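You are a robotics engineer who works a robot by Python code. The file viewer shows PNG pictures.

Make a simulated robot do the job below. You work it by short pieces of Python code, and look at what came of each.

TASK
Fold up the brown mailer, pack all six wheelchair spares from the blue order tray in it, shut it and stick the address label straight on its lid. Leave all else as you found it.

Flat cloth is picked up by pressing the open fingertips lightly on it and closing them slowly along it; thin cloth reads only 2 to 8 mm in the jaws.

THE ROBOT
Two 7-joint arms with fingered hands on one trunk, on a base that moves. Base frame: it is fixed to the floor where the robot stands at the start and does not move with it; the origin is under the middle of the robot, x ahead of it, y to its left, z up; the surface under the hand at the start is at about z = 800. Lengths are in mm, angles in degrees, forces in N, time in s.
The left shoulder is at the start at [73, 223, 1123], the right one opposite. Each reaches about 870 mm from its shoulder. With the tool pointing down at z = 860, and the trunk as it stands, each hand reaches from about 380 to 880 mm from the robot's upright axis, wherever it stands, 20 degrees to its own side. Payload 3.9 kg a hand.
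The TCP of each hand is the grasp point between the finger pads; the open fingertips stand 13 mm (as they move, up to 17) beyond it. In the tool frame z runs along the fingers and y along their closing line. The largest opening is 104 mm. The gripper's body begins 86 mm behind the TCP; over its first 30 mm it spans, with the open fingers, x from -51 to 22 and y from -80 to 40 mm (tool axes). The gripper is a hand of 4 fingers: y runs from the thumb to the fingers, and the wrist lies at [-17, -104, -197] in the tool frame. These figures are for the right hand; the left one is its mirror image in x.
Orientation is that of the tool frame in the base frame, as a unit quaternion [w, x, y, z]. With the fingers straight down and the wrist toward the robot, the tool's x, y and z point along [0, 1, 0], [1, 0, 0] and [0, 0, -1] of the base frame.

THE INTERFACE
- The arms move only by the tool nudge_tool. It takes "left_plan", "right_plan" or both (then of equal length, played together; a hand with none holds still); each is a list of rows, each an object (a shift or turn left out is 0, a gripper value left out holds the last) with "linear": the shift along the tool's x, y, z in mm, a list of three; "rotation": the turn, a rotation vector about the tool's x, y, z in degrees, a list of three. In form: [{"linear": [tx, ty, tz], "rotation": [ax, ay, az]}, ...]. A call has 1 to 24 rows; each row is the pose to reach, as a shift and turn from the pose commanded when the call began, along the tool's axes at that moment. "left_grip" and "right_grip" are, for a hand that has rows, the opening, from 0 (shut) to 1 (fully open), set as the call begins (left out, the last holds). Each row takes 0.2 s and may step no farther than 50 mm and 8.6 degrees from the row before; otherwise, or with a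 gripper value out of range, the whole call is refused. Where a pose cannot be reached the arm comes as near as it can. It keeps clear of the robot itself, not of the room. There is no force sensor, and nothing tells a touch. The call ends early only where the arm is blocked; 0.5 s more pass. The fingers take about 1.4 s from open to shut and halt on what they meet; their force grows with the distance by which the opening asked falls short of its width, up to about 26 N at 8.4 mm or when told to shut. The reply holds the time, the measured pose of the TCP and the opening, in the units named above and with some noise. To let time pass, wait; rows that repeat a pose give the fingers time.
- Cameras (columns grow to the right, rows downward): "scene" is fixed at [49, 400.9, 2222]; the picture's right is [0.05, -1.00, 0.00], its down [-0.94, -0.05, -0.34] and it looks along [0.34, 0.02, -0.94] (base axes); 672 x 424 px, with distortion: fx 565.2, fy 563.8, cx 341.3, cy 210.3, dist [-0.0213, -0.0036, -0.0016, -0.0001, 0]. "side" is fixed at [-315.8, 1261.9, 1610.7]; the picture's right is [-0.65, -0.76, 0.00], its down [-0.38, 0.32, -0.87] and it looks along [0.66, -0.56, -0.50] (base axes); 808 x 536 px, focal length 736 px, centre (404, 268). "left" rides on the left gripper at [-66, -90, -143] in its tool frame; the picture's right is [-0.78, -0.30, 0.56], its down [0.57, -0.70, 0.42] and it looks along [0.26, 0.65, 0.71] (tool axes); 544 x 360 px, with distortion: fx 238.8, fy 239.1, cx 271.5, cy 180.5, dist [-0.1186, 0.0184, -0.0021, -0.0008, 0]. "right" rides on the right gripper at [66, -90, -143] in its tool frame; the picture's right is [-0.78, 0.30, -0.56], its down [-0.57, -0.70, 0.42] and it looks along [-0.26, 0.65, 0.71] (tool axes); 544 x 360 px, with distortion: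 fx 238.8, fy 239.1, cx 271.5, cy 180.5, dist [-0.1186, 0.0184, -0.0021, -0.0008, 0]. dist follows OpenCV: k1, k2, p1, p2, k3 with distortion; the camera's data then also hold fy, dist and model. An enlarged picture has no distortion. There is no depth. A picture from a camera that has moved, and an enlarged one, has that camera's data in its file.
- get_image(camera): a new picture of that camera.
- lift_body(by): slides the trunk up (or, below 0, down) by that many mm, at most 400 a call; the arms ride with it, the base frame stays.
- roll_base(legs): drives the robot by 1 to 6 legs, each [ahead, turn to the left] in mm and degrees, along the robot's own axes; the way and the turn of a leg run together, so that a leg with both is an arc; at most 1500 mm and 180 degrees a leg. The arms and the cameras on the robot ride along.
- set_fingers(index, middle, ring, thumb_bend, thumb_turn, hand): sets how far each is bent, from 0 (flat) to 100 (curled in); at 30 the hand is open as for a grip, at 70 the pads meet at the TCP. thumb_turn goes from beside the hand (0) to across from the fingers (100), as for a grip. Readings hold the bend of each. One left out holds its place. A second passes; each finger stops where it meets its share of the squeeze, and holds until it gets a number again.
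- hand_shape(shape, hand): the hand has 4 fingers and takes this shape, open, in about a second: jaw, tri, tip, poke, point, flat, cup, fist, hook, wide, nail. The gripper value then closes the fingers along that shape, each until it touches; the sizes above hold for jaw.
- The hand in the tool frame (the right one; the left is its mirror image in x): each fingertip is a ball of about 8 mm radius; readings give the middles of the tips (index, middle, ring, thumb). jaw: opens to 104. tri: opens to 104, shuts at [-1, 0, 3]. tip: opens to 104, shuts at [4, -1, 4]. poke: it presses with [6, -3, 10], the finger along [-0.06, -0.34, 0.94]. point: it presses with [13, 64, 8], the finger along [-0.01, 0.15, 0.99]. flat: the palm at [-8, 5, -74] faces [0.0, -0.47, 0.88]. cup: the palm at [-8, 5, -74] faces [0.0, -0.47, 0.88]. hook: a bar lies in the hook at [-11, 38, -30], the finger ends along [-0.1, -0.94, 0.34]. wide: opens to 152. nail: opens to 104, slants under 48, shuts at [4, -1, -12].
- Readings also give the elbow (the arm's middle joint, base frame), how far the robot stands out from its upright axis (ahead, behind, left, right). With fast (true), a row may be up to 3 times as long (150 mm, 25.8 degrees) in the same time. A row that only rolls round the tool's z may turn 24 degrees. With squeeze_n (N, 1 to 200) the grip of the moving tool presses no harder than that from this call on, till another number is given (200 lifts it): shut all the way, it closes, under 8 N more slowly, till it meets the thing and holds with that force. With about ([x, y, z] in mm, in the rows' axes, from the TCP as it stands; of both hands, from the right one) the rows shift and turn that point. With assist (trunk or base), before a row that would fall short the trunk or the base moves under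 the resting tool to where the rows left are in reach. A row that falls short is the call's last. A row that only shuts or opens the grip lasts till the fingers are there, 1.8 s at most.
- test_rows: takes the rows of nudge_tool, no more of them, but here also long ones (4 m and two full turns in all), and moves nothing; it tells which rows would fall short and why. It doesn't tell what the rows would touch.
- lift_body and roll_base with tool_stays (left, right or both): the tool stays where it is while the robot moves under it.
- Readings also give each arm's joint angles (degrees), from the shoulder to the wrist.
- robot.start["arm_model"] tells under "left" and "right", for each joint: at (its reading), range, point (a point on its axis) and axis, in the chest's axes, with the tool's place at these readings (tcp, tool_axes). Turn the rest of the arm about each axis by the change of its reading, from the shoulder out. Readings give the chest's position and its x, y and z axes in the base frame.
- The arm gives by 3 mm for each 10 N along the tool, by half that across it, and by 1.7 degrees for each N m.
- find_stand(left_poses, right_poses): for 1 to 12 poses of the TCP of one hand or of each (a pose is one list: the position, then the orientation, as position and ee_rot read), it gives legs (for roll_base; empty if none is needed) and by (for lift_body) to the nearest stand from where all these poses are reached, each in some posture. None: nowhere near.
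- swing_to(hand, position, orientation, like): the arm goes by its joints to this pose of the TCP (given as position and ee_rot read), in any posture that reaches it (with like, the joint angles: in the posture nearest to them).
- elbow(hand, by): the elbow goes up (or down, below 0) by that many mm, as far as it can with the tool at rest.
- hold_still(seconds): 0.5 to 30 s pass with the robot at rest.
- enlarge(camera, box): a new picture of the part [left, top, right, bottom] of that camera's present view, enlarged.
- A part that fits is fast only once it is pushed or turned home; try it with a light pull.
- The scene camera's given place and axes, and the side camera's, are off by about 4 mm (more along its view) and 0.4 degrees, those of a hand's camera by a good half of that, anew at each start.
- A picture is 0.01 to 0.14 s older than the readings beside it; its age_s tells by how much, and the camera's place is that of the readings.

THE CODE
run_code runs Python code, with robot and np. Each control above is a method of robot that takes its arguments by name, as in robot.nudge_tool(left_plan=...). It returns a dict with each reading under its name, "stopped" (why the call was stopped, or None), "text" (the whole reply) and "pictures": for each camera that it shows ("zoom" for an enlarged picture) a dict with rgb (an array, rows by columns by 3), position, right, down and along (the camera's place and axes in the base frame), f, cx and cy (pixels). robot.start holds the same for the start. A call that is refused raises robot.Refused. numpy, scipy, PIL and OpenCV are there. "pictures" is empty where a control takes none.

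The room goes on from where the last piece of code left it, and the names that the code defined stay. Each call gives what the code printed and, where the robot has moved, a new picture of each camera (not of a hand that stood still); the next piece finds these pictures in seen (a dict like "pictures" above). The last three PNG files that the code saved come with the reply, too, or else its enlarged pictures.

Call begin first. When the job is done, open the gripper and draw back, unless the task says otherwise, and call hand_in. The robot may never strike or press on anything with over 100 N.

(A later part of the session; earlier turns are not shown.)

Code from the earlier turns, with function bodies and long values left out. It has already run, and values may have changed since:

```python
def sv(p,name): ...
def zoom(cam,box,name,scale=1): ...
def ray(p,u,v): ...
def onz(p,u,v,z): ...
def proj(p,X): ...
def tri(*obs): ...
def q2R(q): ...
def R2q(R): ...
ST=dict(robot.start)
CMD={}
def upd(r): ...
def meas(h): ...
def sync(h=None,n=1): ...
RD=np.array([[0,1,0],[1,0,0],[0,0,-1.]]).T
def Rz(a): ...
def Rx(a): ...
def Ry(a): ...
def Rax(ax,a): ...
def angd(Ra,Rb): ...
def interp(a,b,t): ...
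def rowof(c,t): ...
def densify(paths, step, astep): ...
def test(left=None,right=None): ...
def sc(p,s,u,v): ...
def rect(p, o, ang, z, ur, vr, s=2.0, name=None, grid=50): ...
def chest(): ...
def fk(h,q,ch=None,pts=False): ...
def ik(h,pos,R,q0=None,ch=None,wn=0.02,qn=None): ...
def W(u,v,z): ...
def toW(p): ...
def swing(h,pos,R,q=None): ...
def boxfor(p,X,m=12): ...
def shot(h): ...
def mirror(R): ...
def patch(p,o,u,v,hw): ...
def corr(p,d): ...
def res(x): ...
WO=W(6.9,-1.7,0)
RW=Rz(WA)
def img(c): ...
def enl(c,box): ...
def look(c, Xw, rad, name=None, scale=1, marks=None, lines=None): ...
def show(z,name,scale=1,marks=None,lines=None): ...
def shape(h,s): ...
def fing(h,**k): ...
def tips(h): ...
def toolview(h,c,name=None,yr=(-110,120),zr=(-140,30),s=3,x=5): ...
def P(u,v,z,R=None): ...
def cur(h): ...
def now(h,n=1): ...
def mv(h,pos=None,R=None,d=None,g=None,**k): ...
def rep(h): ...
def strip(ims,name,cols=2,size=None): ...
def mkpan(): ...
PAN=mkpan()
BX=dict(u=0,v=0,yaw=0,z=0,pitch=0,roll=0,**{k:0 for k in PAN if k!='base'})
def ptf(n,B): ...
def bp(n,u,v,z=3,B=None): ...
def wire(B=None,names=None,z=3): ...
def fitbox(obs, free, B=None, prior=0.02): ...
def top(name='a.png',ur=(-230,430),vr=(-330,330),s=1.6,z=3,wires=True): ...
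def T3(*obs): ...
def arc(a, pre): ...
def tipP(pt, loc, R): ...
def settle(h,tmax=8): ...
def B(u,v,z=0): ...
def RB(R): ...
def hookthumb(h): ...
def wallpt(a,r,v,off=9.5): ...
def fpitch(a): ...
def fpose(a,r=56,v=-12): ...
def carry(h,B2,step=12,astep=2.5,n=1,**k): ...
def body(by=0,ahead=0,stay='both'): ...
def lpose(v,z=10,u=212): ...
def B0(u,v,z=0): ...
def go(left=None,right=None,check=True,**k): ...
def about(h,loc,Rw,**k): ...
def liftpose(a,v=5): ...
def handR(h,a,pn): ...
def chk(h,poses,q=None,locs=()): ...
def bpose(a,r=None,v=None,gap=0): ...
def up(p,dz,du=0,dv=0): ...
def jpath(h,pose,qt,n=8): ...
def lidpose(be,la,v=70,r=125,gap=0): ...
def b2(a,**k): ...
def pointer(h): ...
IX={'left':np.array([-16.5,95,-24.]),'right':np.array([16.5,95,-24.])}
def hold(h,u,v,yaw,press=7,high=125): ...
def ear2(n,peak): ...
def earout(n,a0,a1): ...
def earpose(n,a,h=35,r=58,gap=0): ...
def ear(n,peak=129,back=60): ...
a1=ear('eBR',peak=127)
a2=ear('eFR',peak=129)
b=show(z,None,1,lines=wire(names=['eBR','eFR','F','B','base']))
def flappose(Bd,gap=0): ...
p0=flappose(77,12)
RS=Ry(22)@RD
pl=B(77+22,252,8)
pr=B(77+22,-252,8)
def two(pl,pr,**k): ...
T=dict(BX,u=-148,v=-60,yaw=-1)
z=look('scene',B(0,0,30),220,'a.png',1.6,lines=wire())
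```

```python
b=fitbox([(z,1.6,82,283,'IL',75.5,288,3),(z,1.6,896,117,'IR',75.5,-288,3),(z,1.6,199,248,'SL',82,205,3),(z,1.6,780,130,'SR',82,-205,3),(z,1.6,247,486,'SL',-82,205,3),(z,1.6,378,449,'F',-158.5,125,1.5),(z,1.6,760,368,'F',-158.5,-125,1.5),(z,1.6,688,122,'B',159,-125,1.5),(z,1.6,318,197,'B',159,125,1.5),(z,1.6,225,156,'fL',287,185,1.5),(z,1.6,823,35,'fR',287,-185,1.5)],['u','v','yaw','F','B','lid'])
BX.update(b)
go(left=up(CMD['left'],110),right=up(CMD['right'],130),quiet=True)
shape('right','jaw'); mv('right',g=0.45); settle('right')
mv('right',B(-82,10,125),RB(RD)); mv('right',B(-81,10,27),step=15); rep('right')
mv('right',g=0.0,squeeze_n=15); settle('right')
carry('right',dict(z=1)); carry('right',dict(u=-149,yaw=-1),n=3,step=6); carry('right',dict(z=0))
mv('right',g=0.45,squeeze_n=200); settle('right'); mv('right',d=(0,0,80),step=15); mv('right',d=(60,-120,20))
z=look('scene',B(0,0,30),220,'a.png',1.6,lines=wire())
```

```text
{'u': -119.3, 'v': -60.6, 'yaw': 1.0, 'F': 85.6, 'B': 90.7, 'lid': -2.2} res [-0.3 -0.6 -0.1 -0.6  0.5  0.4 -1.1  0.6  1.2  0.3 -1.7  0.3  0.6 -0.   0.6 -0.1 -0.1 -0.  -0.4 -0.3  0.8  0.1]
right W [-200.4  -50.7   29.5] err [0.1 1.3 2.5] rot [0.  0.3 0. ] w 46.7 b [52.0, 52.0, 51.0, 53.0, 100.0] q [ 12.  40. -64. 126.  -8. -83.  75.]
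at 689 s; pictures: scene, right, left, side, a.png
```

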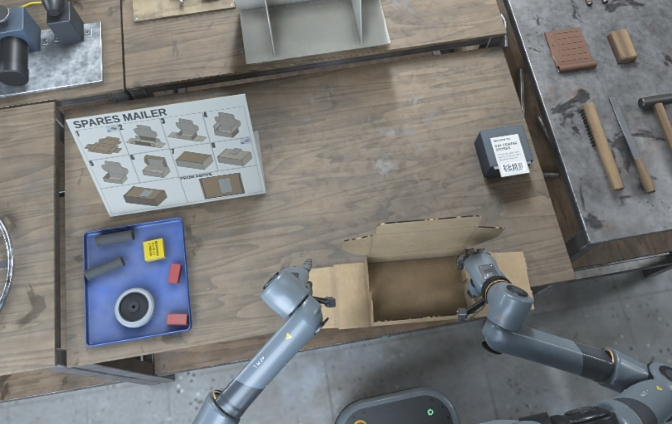

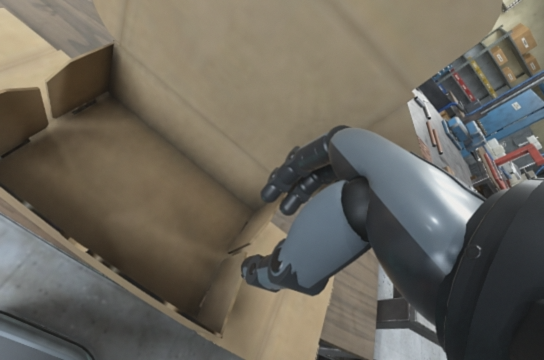

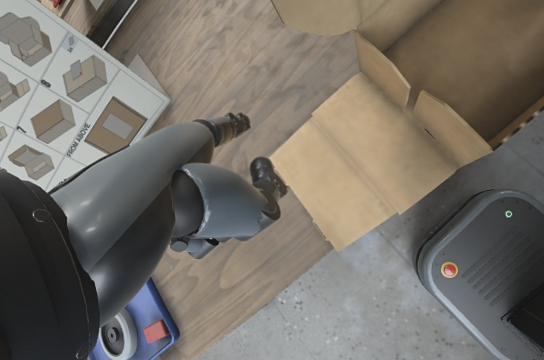

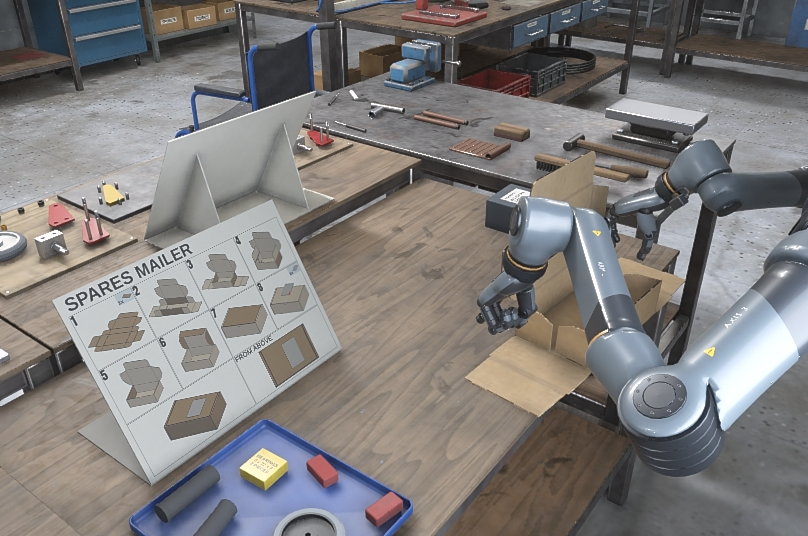

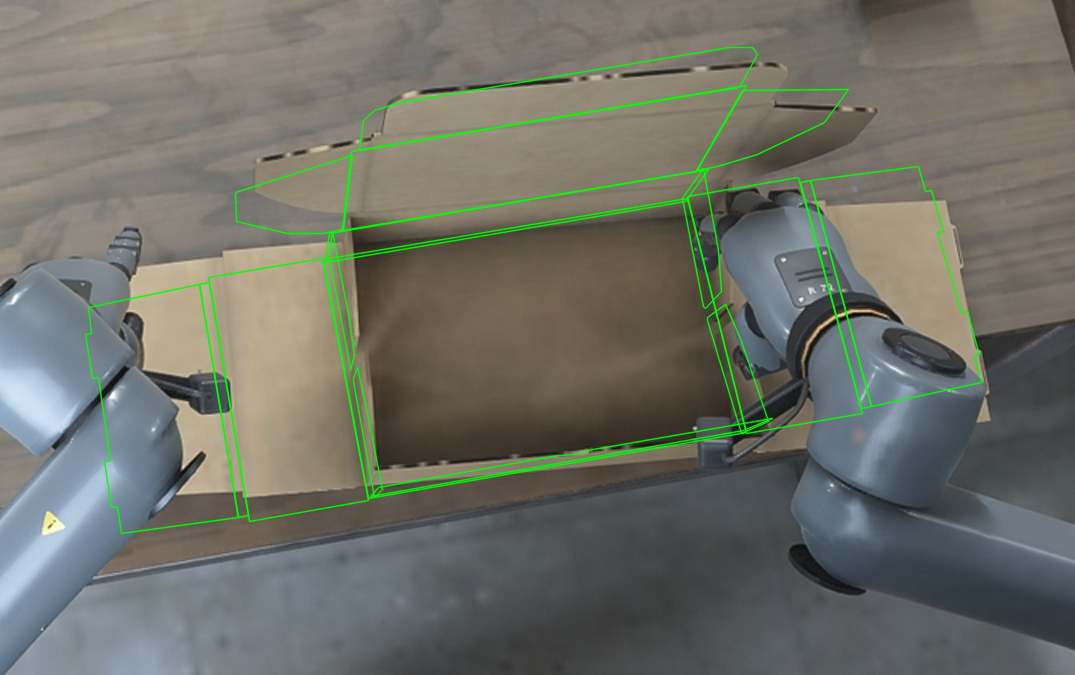

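```python
mv('right',(-130,-380,170),Rz(30)@RD); pointer('right')
z=look('scene',B(0,-10,30),220,'a.png',1.6)
zr=look('right',B(0,-100,30),150,'b.png',1.9)
```

```text
[[17.8, 96.5, -23.1], [-10.9, -6.8, -56.1], [-29.2, -10.2, -61.1], [18.2, 30.0, -26.0]]
at 696 s; pictures: scene, right, side, a.png, b.png
```

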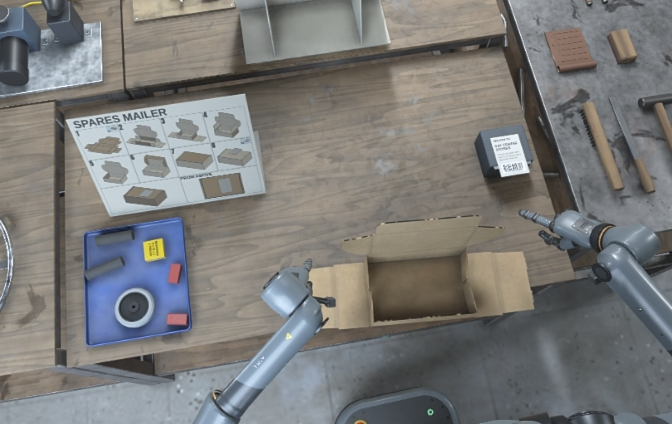

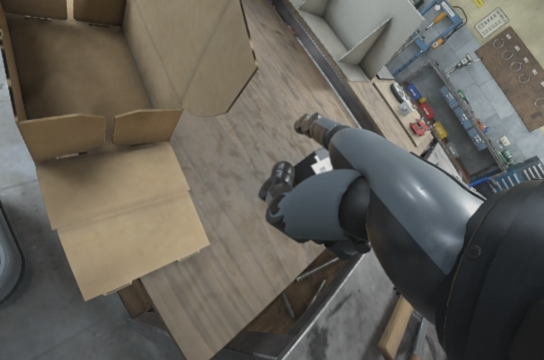

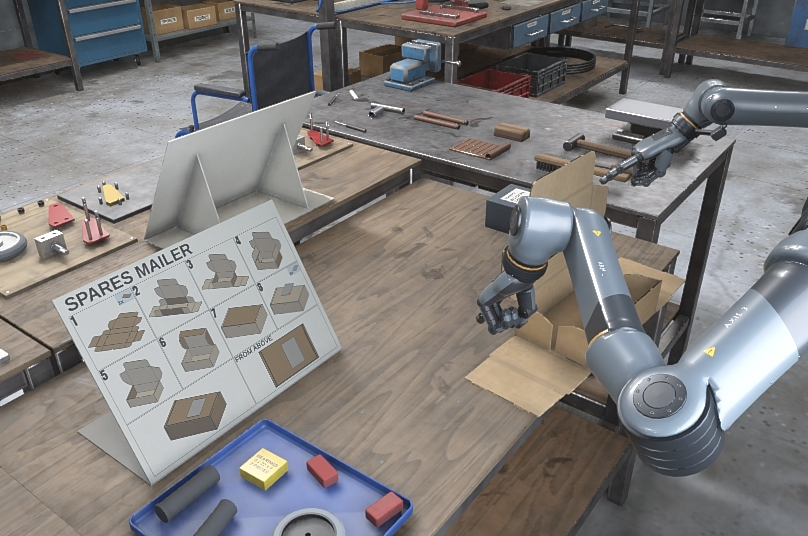

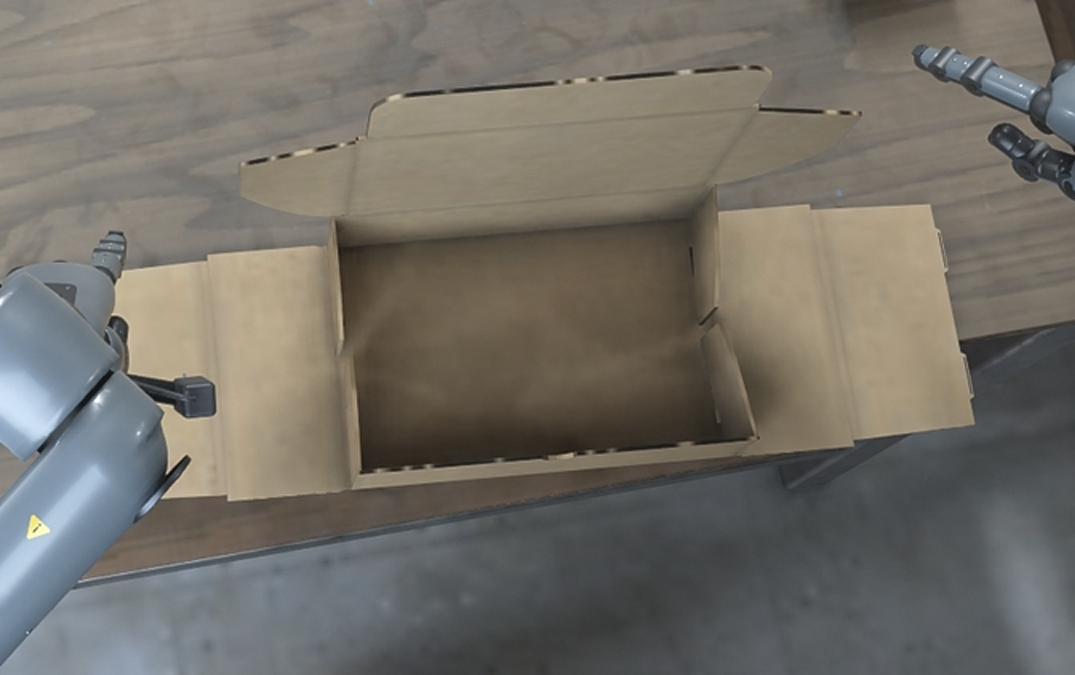

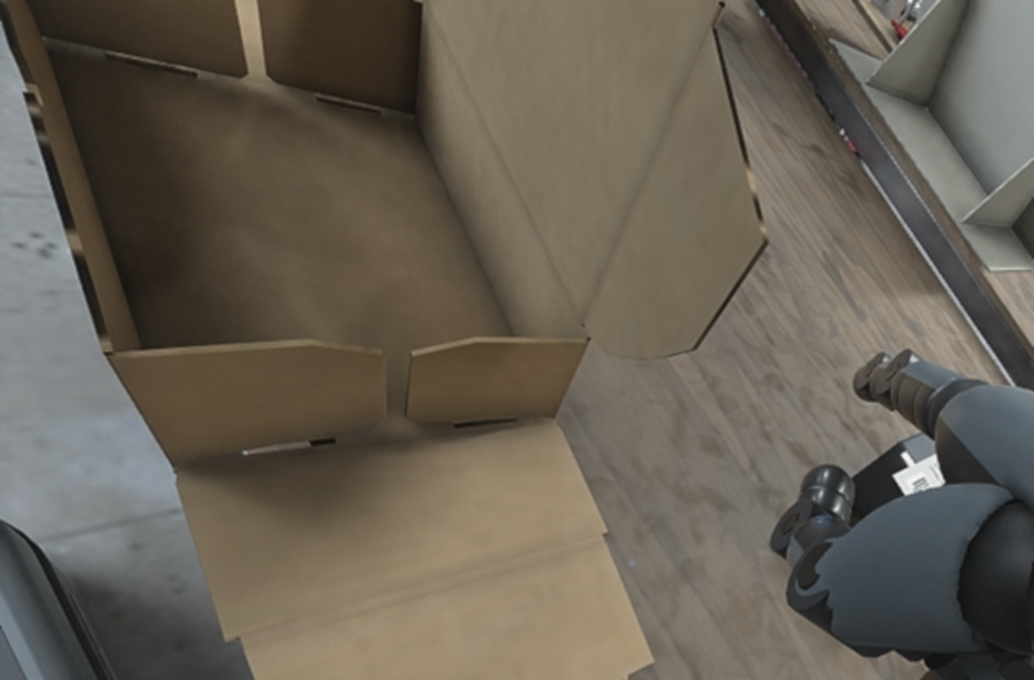

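```python
b=fitbox([(z,1.6,931,205,'IR',75.5,-288,3),(z,1.6,974,424,'IR',-75.5,-288,3),(z,1.6,208,255,'SL',82,205,3),(z,1.6,809,206,'SR',82,-205,3),(z,1.6,228,500,'SL',-82,205,3),(z,1.6,853,446,'SR',-82,-205,3),
(z,1.6,359,473,'F',-158.5,125,1.5),(z,1.6,757,438,'F',-158.5,-125,1.5),(z,1.6,716,185,'B',159,-125,1.5),(z,1.6,333,217,'B',159,125,1.5),(z,1.6,241,163,'fL',287,185,1.5),(z,1.6,860,114,'fR',287,-185,1.5),(z,1.6,759,106,'lid',318.5,-116.5,1.5),(z,1.6,358,139,'lid',318.5,116.5,1.5),
(z,1.6,717,306,'eBR',141,-202,1.5),(z,1.6,718,322,'eFR',-141,-202,1.5),
(zr,1.9,225,641,'SR',-82,-205,3),(zr,1.9,607,532,'SR',82,-205,3),(zr,1.9,109,352,'F',-158.5,-125,1.5),(zr,1.9,586,338,'B',159,-125,1.5),(zr,1.9,383,352,'eFR',-141,-202,1.5),(zr,1.9,411,352,'eBR',141,-202,1.5),(zr,1.9,766,241,'fR',287,-185,1.5),(zr,1.9,722,3,'lid',318.5,-116.5,1.5)],
['u','v','yaw','F','B','lid','fL','fR','eFR','eBR'])
BX.update(b)
```

```text
{'u': -151.3, 'v': -67.6, 'yaw': -5.9, 'F': 88.7, 'B': 89.3, 'lid': 0.2, 'fL': -0.2, 'fR': 0.1, 'eFR': 95.9, 'eBR': 95.3} res [ 0.4 -0.1  1.8  0.9  1.8  0.7  0.5 -0.2  2.1  0.1  0.5 -0.   0.3 -0.4  1.6 -0.2  0.5 -0.9 -0.1 -0.8 -0.8  0.1  0.9 -1.1  0.  -1.1  0.1 -1.   0.8  1.5  1.
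 -0.2  0.2 -3.8 -1.3 -1.9  0.  -0.2  1.3 -0.3  0.8 -1.4 -1.5 -0.4 -1.  -0.3 -1.2 -1.2]
at 696 s; pictures: none, as the robot has not moved
```

```python
shape('left','jaw'); mv('left',B(-10,200,140),RB(Rz(-85)@RD),g=0.7); settle('left'); print(ST['left_fingertips'])
hold('left',-5,47,-88,press=7)
mv('right',d=(-10,80,0),R=Rz(60)@Ry(25)@RD)
earout('eFR',96,85.5); earout('eBR',96,85.5)
mv('right',(-130,-380,170),Rz(30)@RD)
BX.update(eFR=90,eBR=90)
zr=look('right',B(0,-124,30),90,'b.png',1.9,lines=wire(names=['eFR','eBR','base']))
z=look('scene',B(0,-124,30),100,'a.png',1.5,lines=wire(names=['eFR','eBR','base','SR']))
```

```text
[[-10.8, 44.6, 4.5], [11.0, 43.8, 4.6], [32.6, 43.6, -0.1], [-0.1, -45.9, 2.3]]
left W [-151.5  -21.4   15. ] err [-0.1 -1.   7.2] rot [ 0.3 -0.2 -0.1] w 74.1 b [42.0, 43.0, 42.0, 41.0, 99.0] q [ 33.  32. -53. 103.  67. -64. -38.]
STOPPED: stopped in row 6 (right hand): the arm was blocked; the commanded pose is now the measured one
right at [372.3  35.1 941.7] err [11.5  1.7 35.2] ang 5.8 w 49.7 q [ 29.  73. -39. 133.  71. -92. -10.]
at 720 s; pictures: scene, right, left, side, b.png, a.png
```

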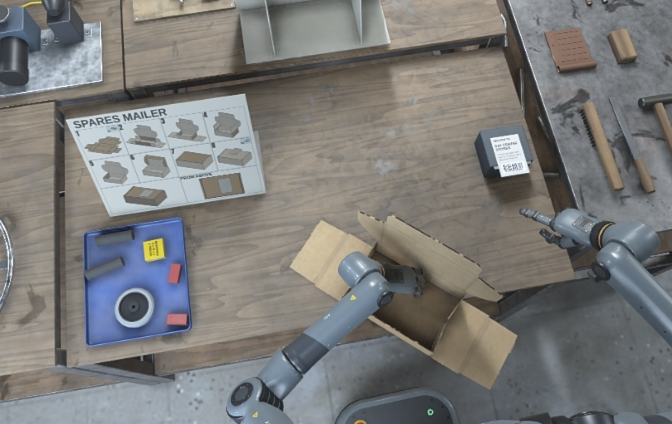

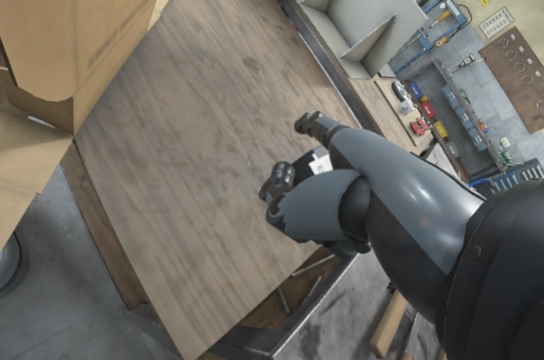

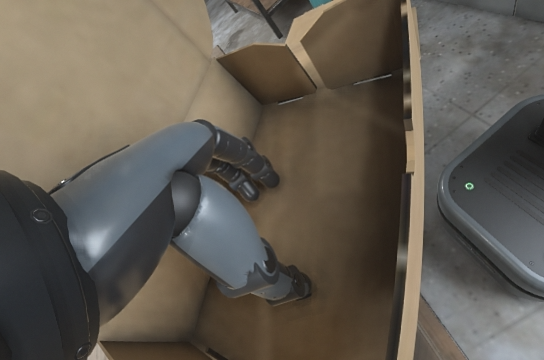

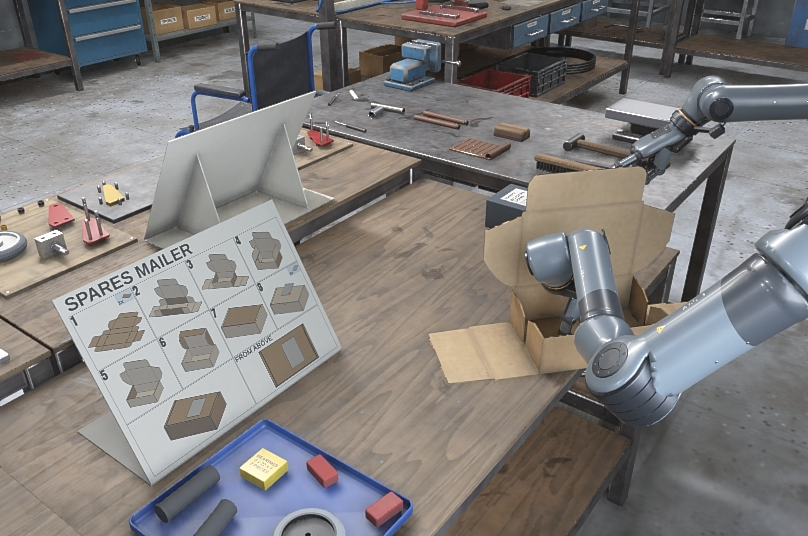

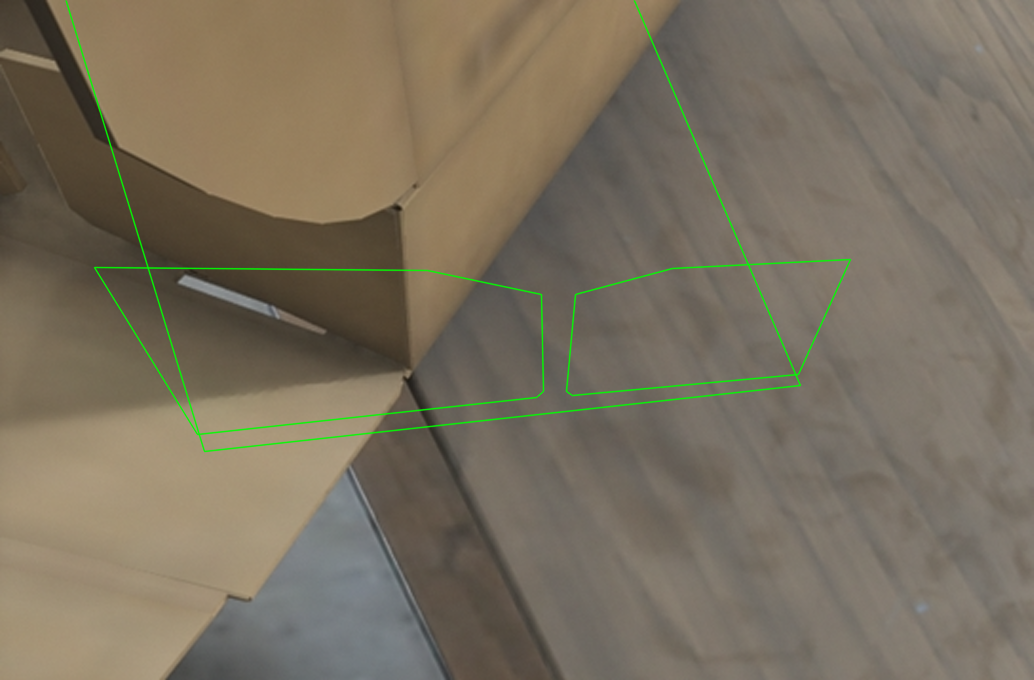

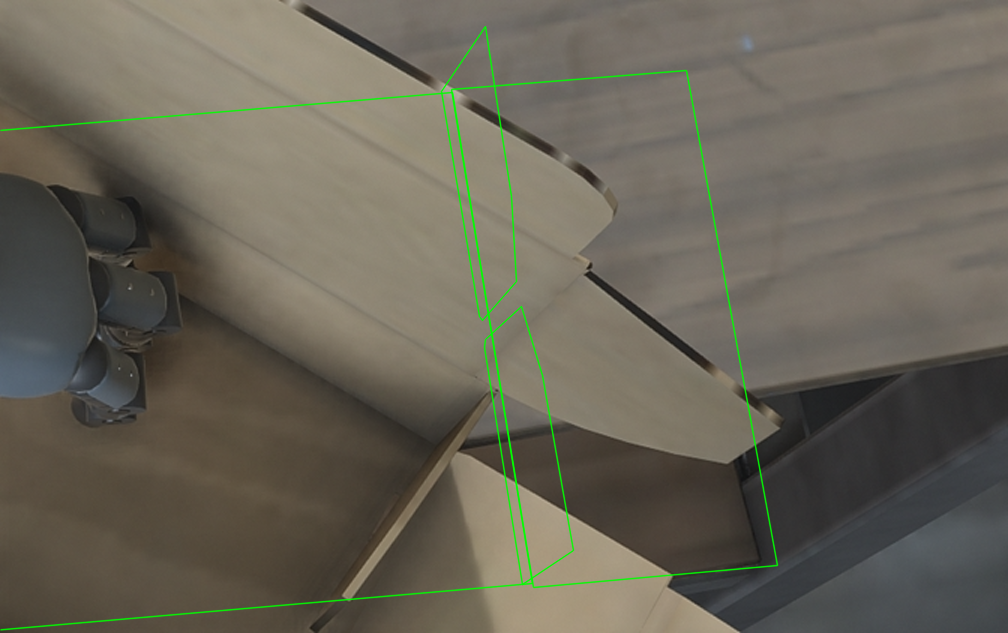

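```python
rep('left'); print(tips('left'))
z=look('scene',(-160,-50,30),260,'a.png',1.6)
zl=enl('left',[170,0,470,200]); show(zl,'b.png',1.8)
```

```text
left W [-150.   -20.2   15. ] err [1.4 0.1 7.2] rot [ 0.3 -0.6 -1. ] w 75.3 b [42.0, 42.0, 42.0, 41.0, 99.0] q [ 33.  32. -53. 103.  68. -64. -40.]
[[-164.8  -63.5   11.2]
 [-142.8  -64.5   12.7]
 [-121.1  -67.3   16. ]
 [-146.4   25.1   11.4]]
at 720 s; pictures: a.png, b.png
```

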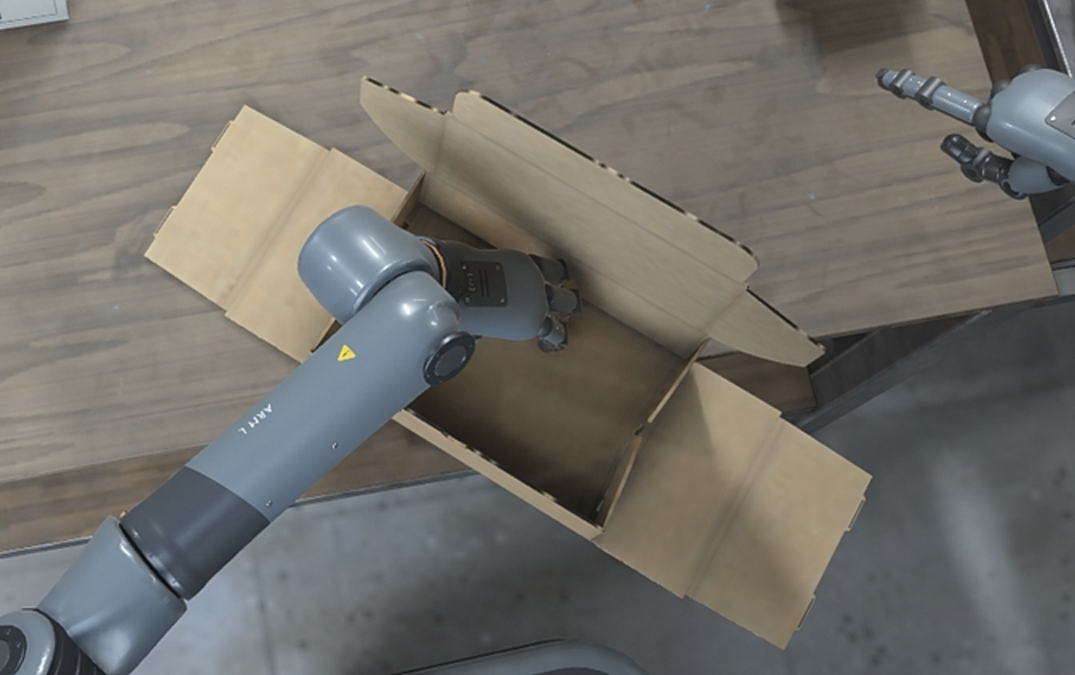

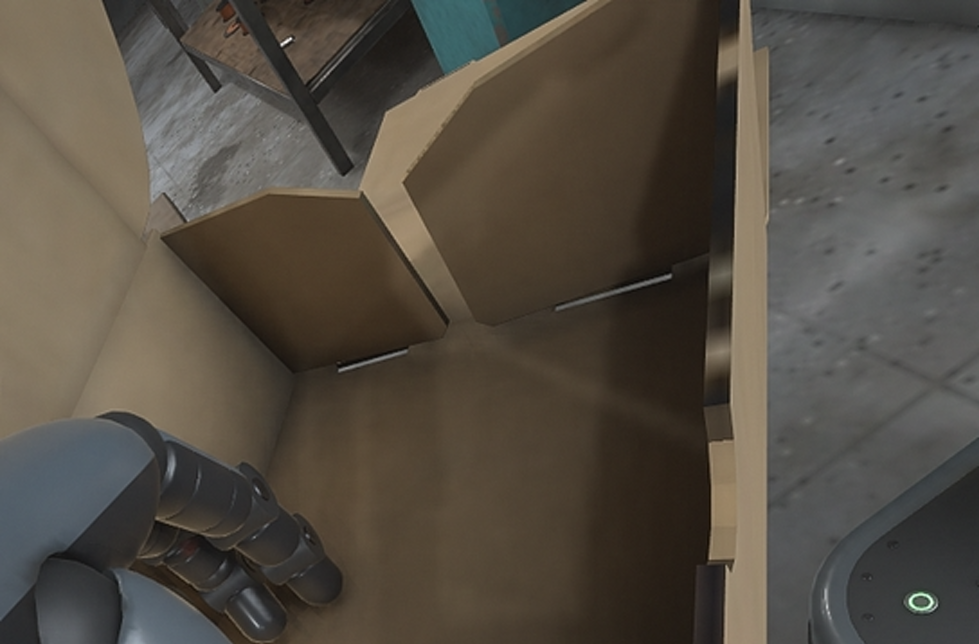

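```python
BX.update(yaw=-40,u=-180,v=-45)
b=fitbox([(z,1.6,244,105,'IL',75.5,288,3),(z,1.6,145,256,'IL',-75.5,288,3),(z,1.6,872,478,'IR',75.5,-288,3),(z,1.6,783,648,'IR',-75.5,-288,3),(z,1.6,333,148,'SL',82,205,3),(z,1.6,781,411,'SR',82,-205,3),(z,1.6,682,598,'SR',-82,-205,3),
(z,1.6,603,530,'F',-158.5,-125,1.5),(z,1.6,708,340,'B',159,-125,1.5),(z,1.6,424,171,'B',159,125,1.5),(z,1.6,362,77,'fL',287,185,1.5),(z,1.6,825,349,'fR',287,-185,1.5),(z,1.6,748,288,'lid',318.5,-116.5,1.5),
(zl,1.8,360,193,'eBR',141,-202,3),(zl,1.8,404,181,'eFR',-141,-202,3),(zl,1.8,160,236,'B',159,-125,1.5),(zl,1.8,373,360,'base',43.3,-121.5,3),(zl,1.8,613,292,'base',-43.3,-121.5,3),(zl,1.8,718,404,'F',-158.5,-11,1.5)],['u','v','yaw','F','B','lid','fL','fR','eFR','eBR'])
BX.update(b); print('CoM about',B(22,0,0))
def link2(a,t,l1,l2,out):
    d=t-a; c=np.linalg.norm(d); e=d/c; l2=max(min(l2,c+l1-5),abs(c-l1)+1e-3); c=min(c,l1+l2-1e-6)
    x=(c*c+l1*l1-l2*l2)/(2*c); n=out-e*(out@e); n/=np.linalg.norm(n)+1e-9
    return a+e*x+n*np.sqrt(max(0,l1*l1-x*x))
def handsph(h,ft=None):
    m=np.array([1 if h=='right' else -1,1,1.]); ft=np.array(ft if ft is not None else ST[h+'_fingertips'])*m; S=[]
    for x in(-35,-12,9):
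        for t in np.linspace(0,1,5): S.append(('palm',[x,-50+75*t,-119+39*t],15))
    S+=[('wrist',[-17,-65,-137],36),('wrist',[-17,-88,-172],42),('wrist',[-17,-104,-197],55),('cam',[66,-90,-143],19),('cam',[38,-84,-148],13)]
    for i,(nm,a) in enumerate((('index',[10,31,-78.]),('middle',[-11,33,-80.]),('ring',[-32,29,-80.]))):
        a=np.array(a); t=ft[i]; d=t-a; p=link2(a,t,45,np.interp(np.linalg.norm(d),[45,75,86],[38,40,43]),np.array([0,d[2],-d[1]]))
        for u in np.linspace(0,1,4): S.append((nm,a+(p-a)*u,10))
        for u in np.linspace(0,1,4)[1:]: S.append((nm+('tip' if u==1 else ''),p+(t-p)*u,8 if u==1 else 9))
    a=np.array([5,-28,-92.]); t=ft[3]; d=t-a; p=link2(a,t,45,np.interp(np.linalg.norm(d),[70,98],[48,54]),np.array([0,-d[2],d[1]]))
    for u in np.linspace(0,1,4): S.append(('thumb',a+(p-a)*u,14-3*u))
    for u in np.linspace(0,1,5)[1:]: S.append(('thumb'+('tip' if u==1 else ''),p+(t-p)*u,8 if u==1 else 10))
    return [s[0] for s in S],np.array([s[1] for s in S],float)*m,np.array([s[2] for s in S],float)
def polyd(pts,poly):
    a=poly; b=np.roll(poly,-1,0); ab=b-a; t=np.clip(((pts[:,None]-a)*ab).sum(2)/((ab*ab).sum(1)+1e-9),0,1)
    d=np.linalg.norm(pts[:,None]-(a+t[...,None]*ab),axis=2).min(1)
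    y=pts[:,None,1]; cr=((a[:,1]>y)!=(b[:,1]>y))&(pts[:,None,0]<ab[:,0]*(y-a[:,1])/(ab[:,1]+1e-12)+a[:,0])
    return np.where(cr.sum(1)%2==1,0,d)
OBS={'disp':((105,232),(-440,-315),(0,82)),'label':((78,196),(-414,-337),(76,84)),'table':((-195,480),(-470,900),(-60,0))}
CARD=[toW(x) for x in([596.8,636.8,803],[507.5,1042.1,803],[746.5,667,1061])]
def clear(h,poses,B_=None,ft=None,skip=()):
    B_=B_ or BX; nm,C,rad=handsph(h,ft); best={}
    Xs=np.concatenate([(RW.T@((p+C@R.T)-WO).T).T for p,R in poses]); rr=np.tile(rad,len(poses))
    def put(k,d):
        i=d.argmin(); best[k]=(round(float(d[i]),1),nm[i%len(nm)],int(i//len(nm)))
    for n in PAN:
        if n in skip: continue
        R,t=ptf(n,B_); L=(Xs-t)@R; put(n,np.hypot(polyd(L[:,:2],np.array(PAN[n][3],float)),L[:,2]-1.5)-1.5-rr)
    for k,bx in OBS.items():
        if k in skip: continue
        bx=np.array(bx,float); put(k,np.linalg.norm(np.maximum(0,np.maximum(bx[:,0]-Xs,Xs-bx[:,1])),axis=1)-rr)
    o=CARD[0]; e1=CARD[1]-o; l1=np.linalg.norm(e1); e1/=l1; e2=CARD[2]-o; e2-=e1*(e2@e1); l2=np.linalg.norm(e2); e2/=l2; L=Xs-o
    put('card',np.hypot(polyd(np.c_[L@e1,L@e2],np.array([[0,0],[l1,0],[l1,l2],[0,l2]])),L@np.cross(e1,e2))-2-rr)
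    return best
def near(best,lim=8): return {k:v for k,v in sorted(best.items(),key=lambda kv:kv[1][0]) if v[0]<lim}
_go2=go
def go(left=None,right=None,touch=(),**k):
    if touch!='all':
        for h,p in(('left',left),('right',right)):
            if p is None: continue
            d=densify({h:[p] if isinstance(p,tuple) else list(p)},8,4)[h]
            c0=clear(h,[CMD[h]],skip=touch); c=clear(h,d,skip=touch)
            bad={n:v for n,v in c.items() if v[0]<1 and v[0]<c0[n][0]-1.5}
            if bad: raise RuntimeError('%s would touch %s of %d'%(h,bad,len(d)))
    return _go2(left=left,right=right,**k)
print(near(clear('left',[meas('left')]),15))
```

```text
{'u': -171.4, 'v': -22.0, 'yaw': -42.7, 'F': 89.4, 'B': 87.8, 'lid': 4.1, 'fL': -1.4, 'fR': 0.6, 'eFR': 93.2, 'eBR': 95.5} res [ 0.6 -0.  -0.7 -0.6  0.5 -1.8  1.3  1.5  0.7  0.7 -0.7  0.8  0.2 -1.   1.3 -1.   2.1 -2.9  0.1 -2.  -0.9 -0.6  0.3  0.2 -1.8 -1.   2.9  1.2  0.6  0.1 -0.7
 -2.3  0.5  0.1  2.1 -0.7  1.3  1.2]
CoM about [-155.2  -36.9    0. ]
{'base': (0.2, 'indextip', 0), 'B': (0.4, 'ring', 0), 'table': (3.2, 'indextip', 0), 'lid': (9.4, 'ring', 0)}
at 720 s; pictures: none, as the robot has not moved
```

```python
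THL=np.array(ST['left_fingertips'][3]); 
def turnbox(a,c):
    p=np.array([BX['u'],BX['v'],0])-c; p=Rz(a)@p+c; BX.update(u=p[0],v=p[1],yaw=BX['yaw']+a)
mv('left',d=(0,0,3),touch='all')
c=cur('left')[0]+cur('left')[1]@THL; c[2]=0
about('left',THL,Rz(18),astep=2,touch='all'); turnbox(18,c); rep('left')
z=look('scene',(-160,-50,30),260,'a.png',1.6,lines=wire())
```

```text
left W [-136.1  -18.7   15.6] err [1.2 0.3 4.8] rot [ 0.2 -0.1 -0.5] w 71.0 b [42.0, 42.0, 42.0, 43.0, 99.0] q [ 28.  31. -52. 106.  53. -59. -20.]
at 723 s; pictures: scene, left, side, a.png
```

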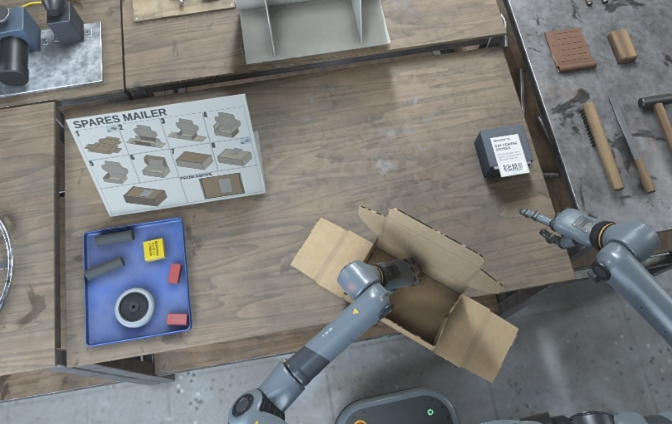

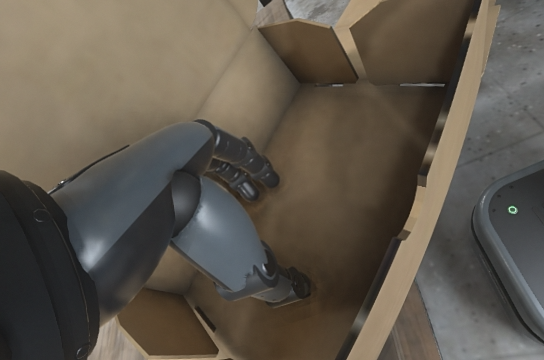

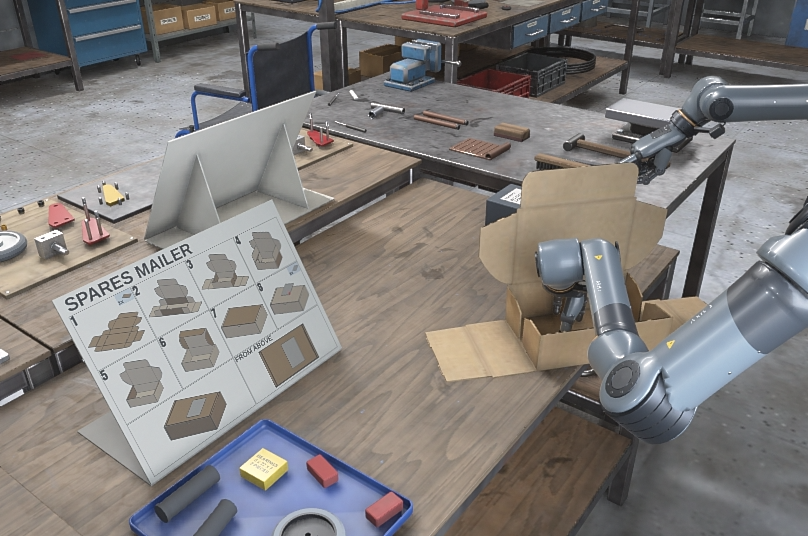

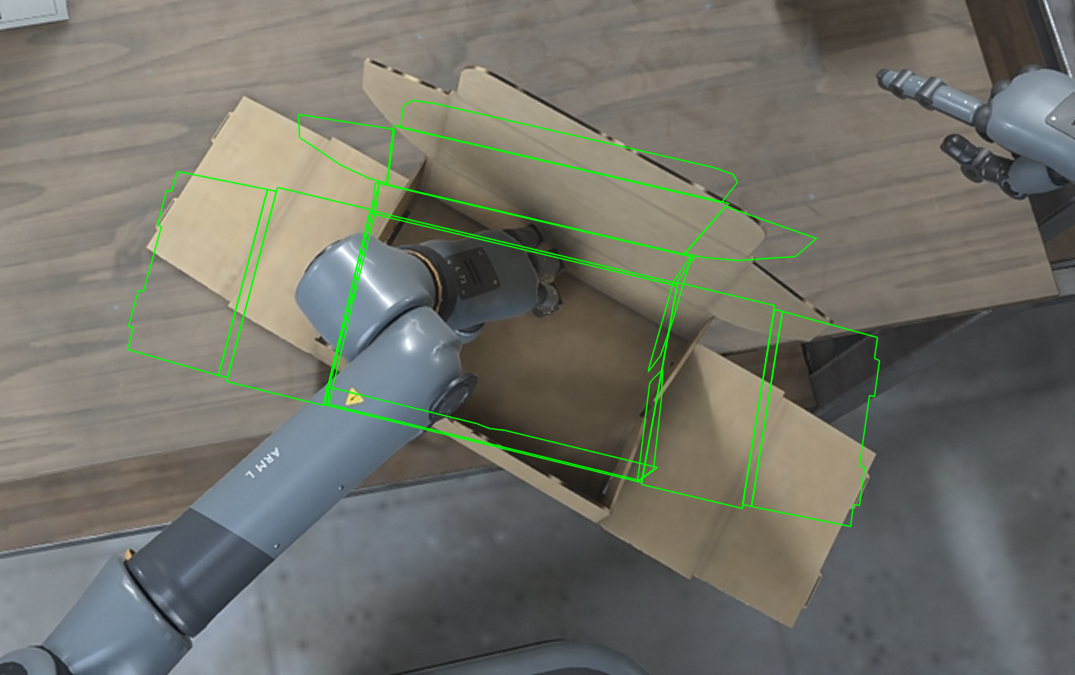

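```python
BX.update(yaw=-41,u=-165,v=-25,B=80)
b=fitbox([(z,1.6,243,96,'IL',75.5,288,3),(z,1.6,146,246,'IL',-75.5,288,3),(z,1.6,876,455,'IR',75.5,-288,3),(z,1.6,793,628,'IR',-75.5,-288,3),(z,1.6,784,391,'SR',82,-205,3),(z,1.6,690,578,'SR',-82,-205,3),
(z,1.6,610,511,'F',-158.5,-125,1.5),(z,1.6,711,318,'B',159,-125,1.5),(z,1.6,426,158,'B',159,125,1.5),(z,1.6,365,59,'fL',287,185,1.5),(z,1.6,832,323,'fR',287,-185,1.5)],['u','v','yaw','F','B','lid'])
BX.update(b)
about('left',THL,Rz(-8),astep=2,touch='all')
mv('left',d=(0,0,12),step=5,touch='all'); print(near(clear('left',[CMD['left']]),15))
mv('left',d=(-8,5,20),step=10); mv('left',d=(-15,12,90)); mv('left',g=0.45); settle('left')
mv('left',B(-81,-10,125),RB(RD)); print(near(clear('left',[P(*B(-81,-10,27),RB(RD))]),15))
z=look('scene',(-160,-50,30),260,'a.png',1.6,lines=wire())
```

```text
{'u': -160.4, 'v': -27.5, 'yaw': -41.7, 'F': 88.8, 'B': 88.8, 'lid': 0.6} res [ 1.2 -0.3  0.6  0.8  0.4 -0.9 -0.7  0.3 -0.5  0.9 -0.5 -0.4  0.7  0.4  1.3  0.8 -1.4 -1.  -0.7 -0.  -0.4 -0.6]
{'B': (3.4, 'ring', 0), 'base': (8.4, 'indextip', 0), 'lid': (9.9, 'ring', 0), 'table': (11.4, 'indextip', 0)}
{'base': (12.0, 'indextip', 0)}
at 732 s; pictures: scene, left, side, a.png
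```

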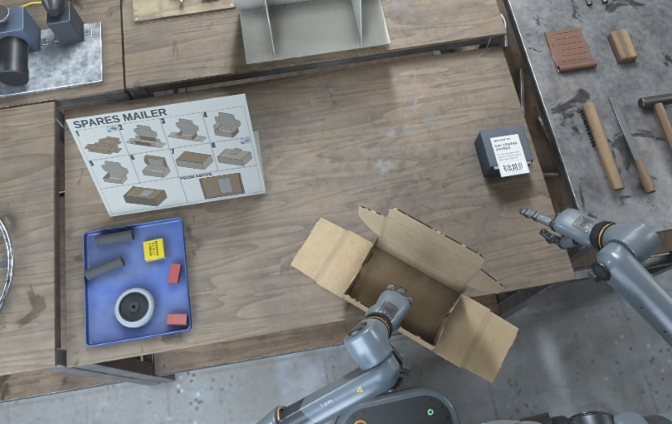

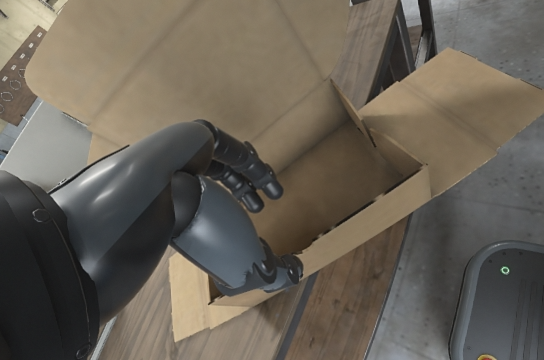

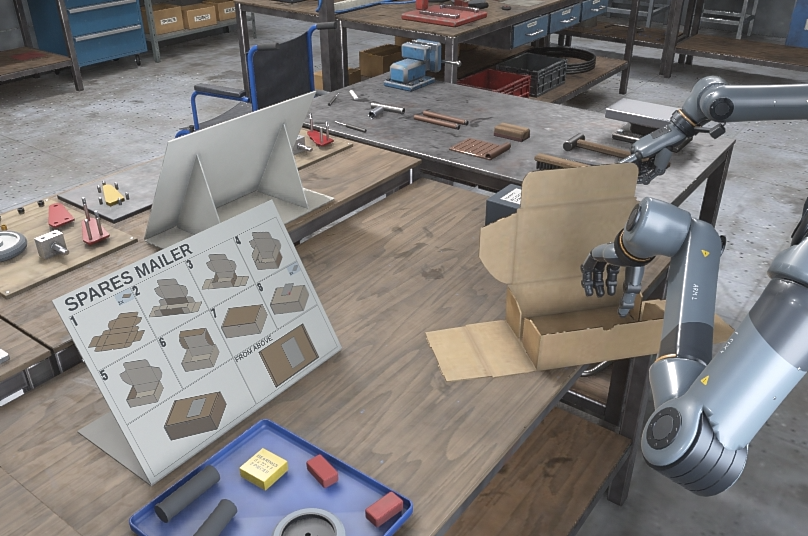

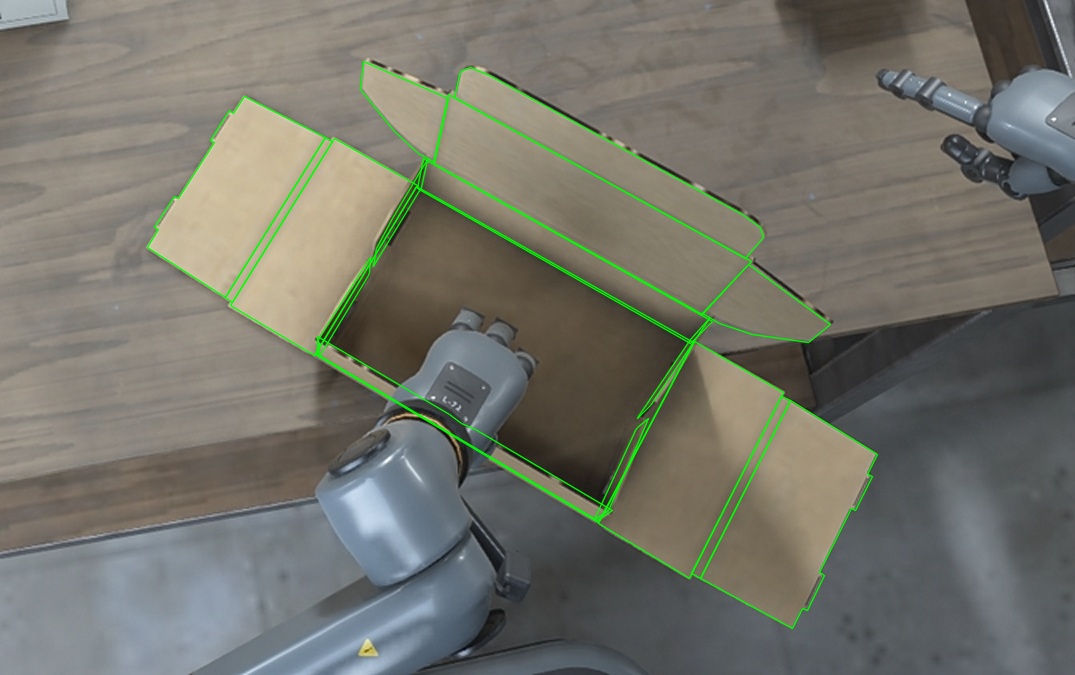

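```python
mv('left',B(-81,-10,28),step=15); mv('left',g=0.0,squeeze_n=22,touch='all'); settle('left')
carry('left',dict(z=2),touch='all'); carry('left',dict(u=-142,v=-40,yaw=-9),n=8,step=6,astep=2,touch='all'); carry('left',dict(z=0),touch='all'); rep('left')
mv('left',g=0.45,squeeze_n=200,touch='all'); settle('left'); mv('left',d=(0,0,85),step=15,touch='all')
z=look('scene',(-140,-50,30),260,'a.png',1.6,lines=wire())
```

```text
left W [-222.5  -35.5   32.4] err [1.1 1.7 4.4] rot [ 0.1 -0.5 -0.6] w 0.1 b [71.0, 71.0, 71.0, 69.0, 100.0] q [  4.  16. -64. 116. -20. -82.  55.]
at 749 s; pictures: scene, left, side, a.png
```

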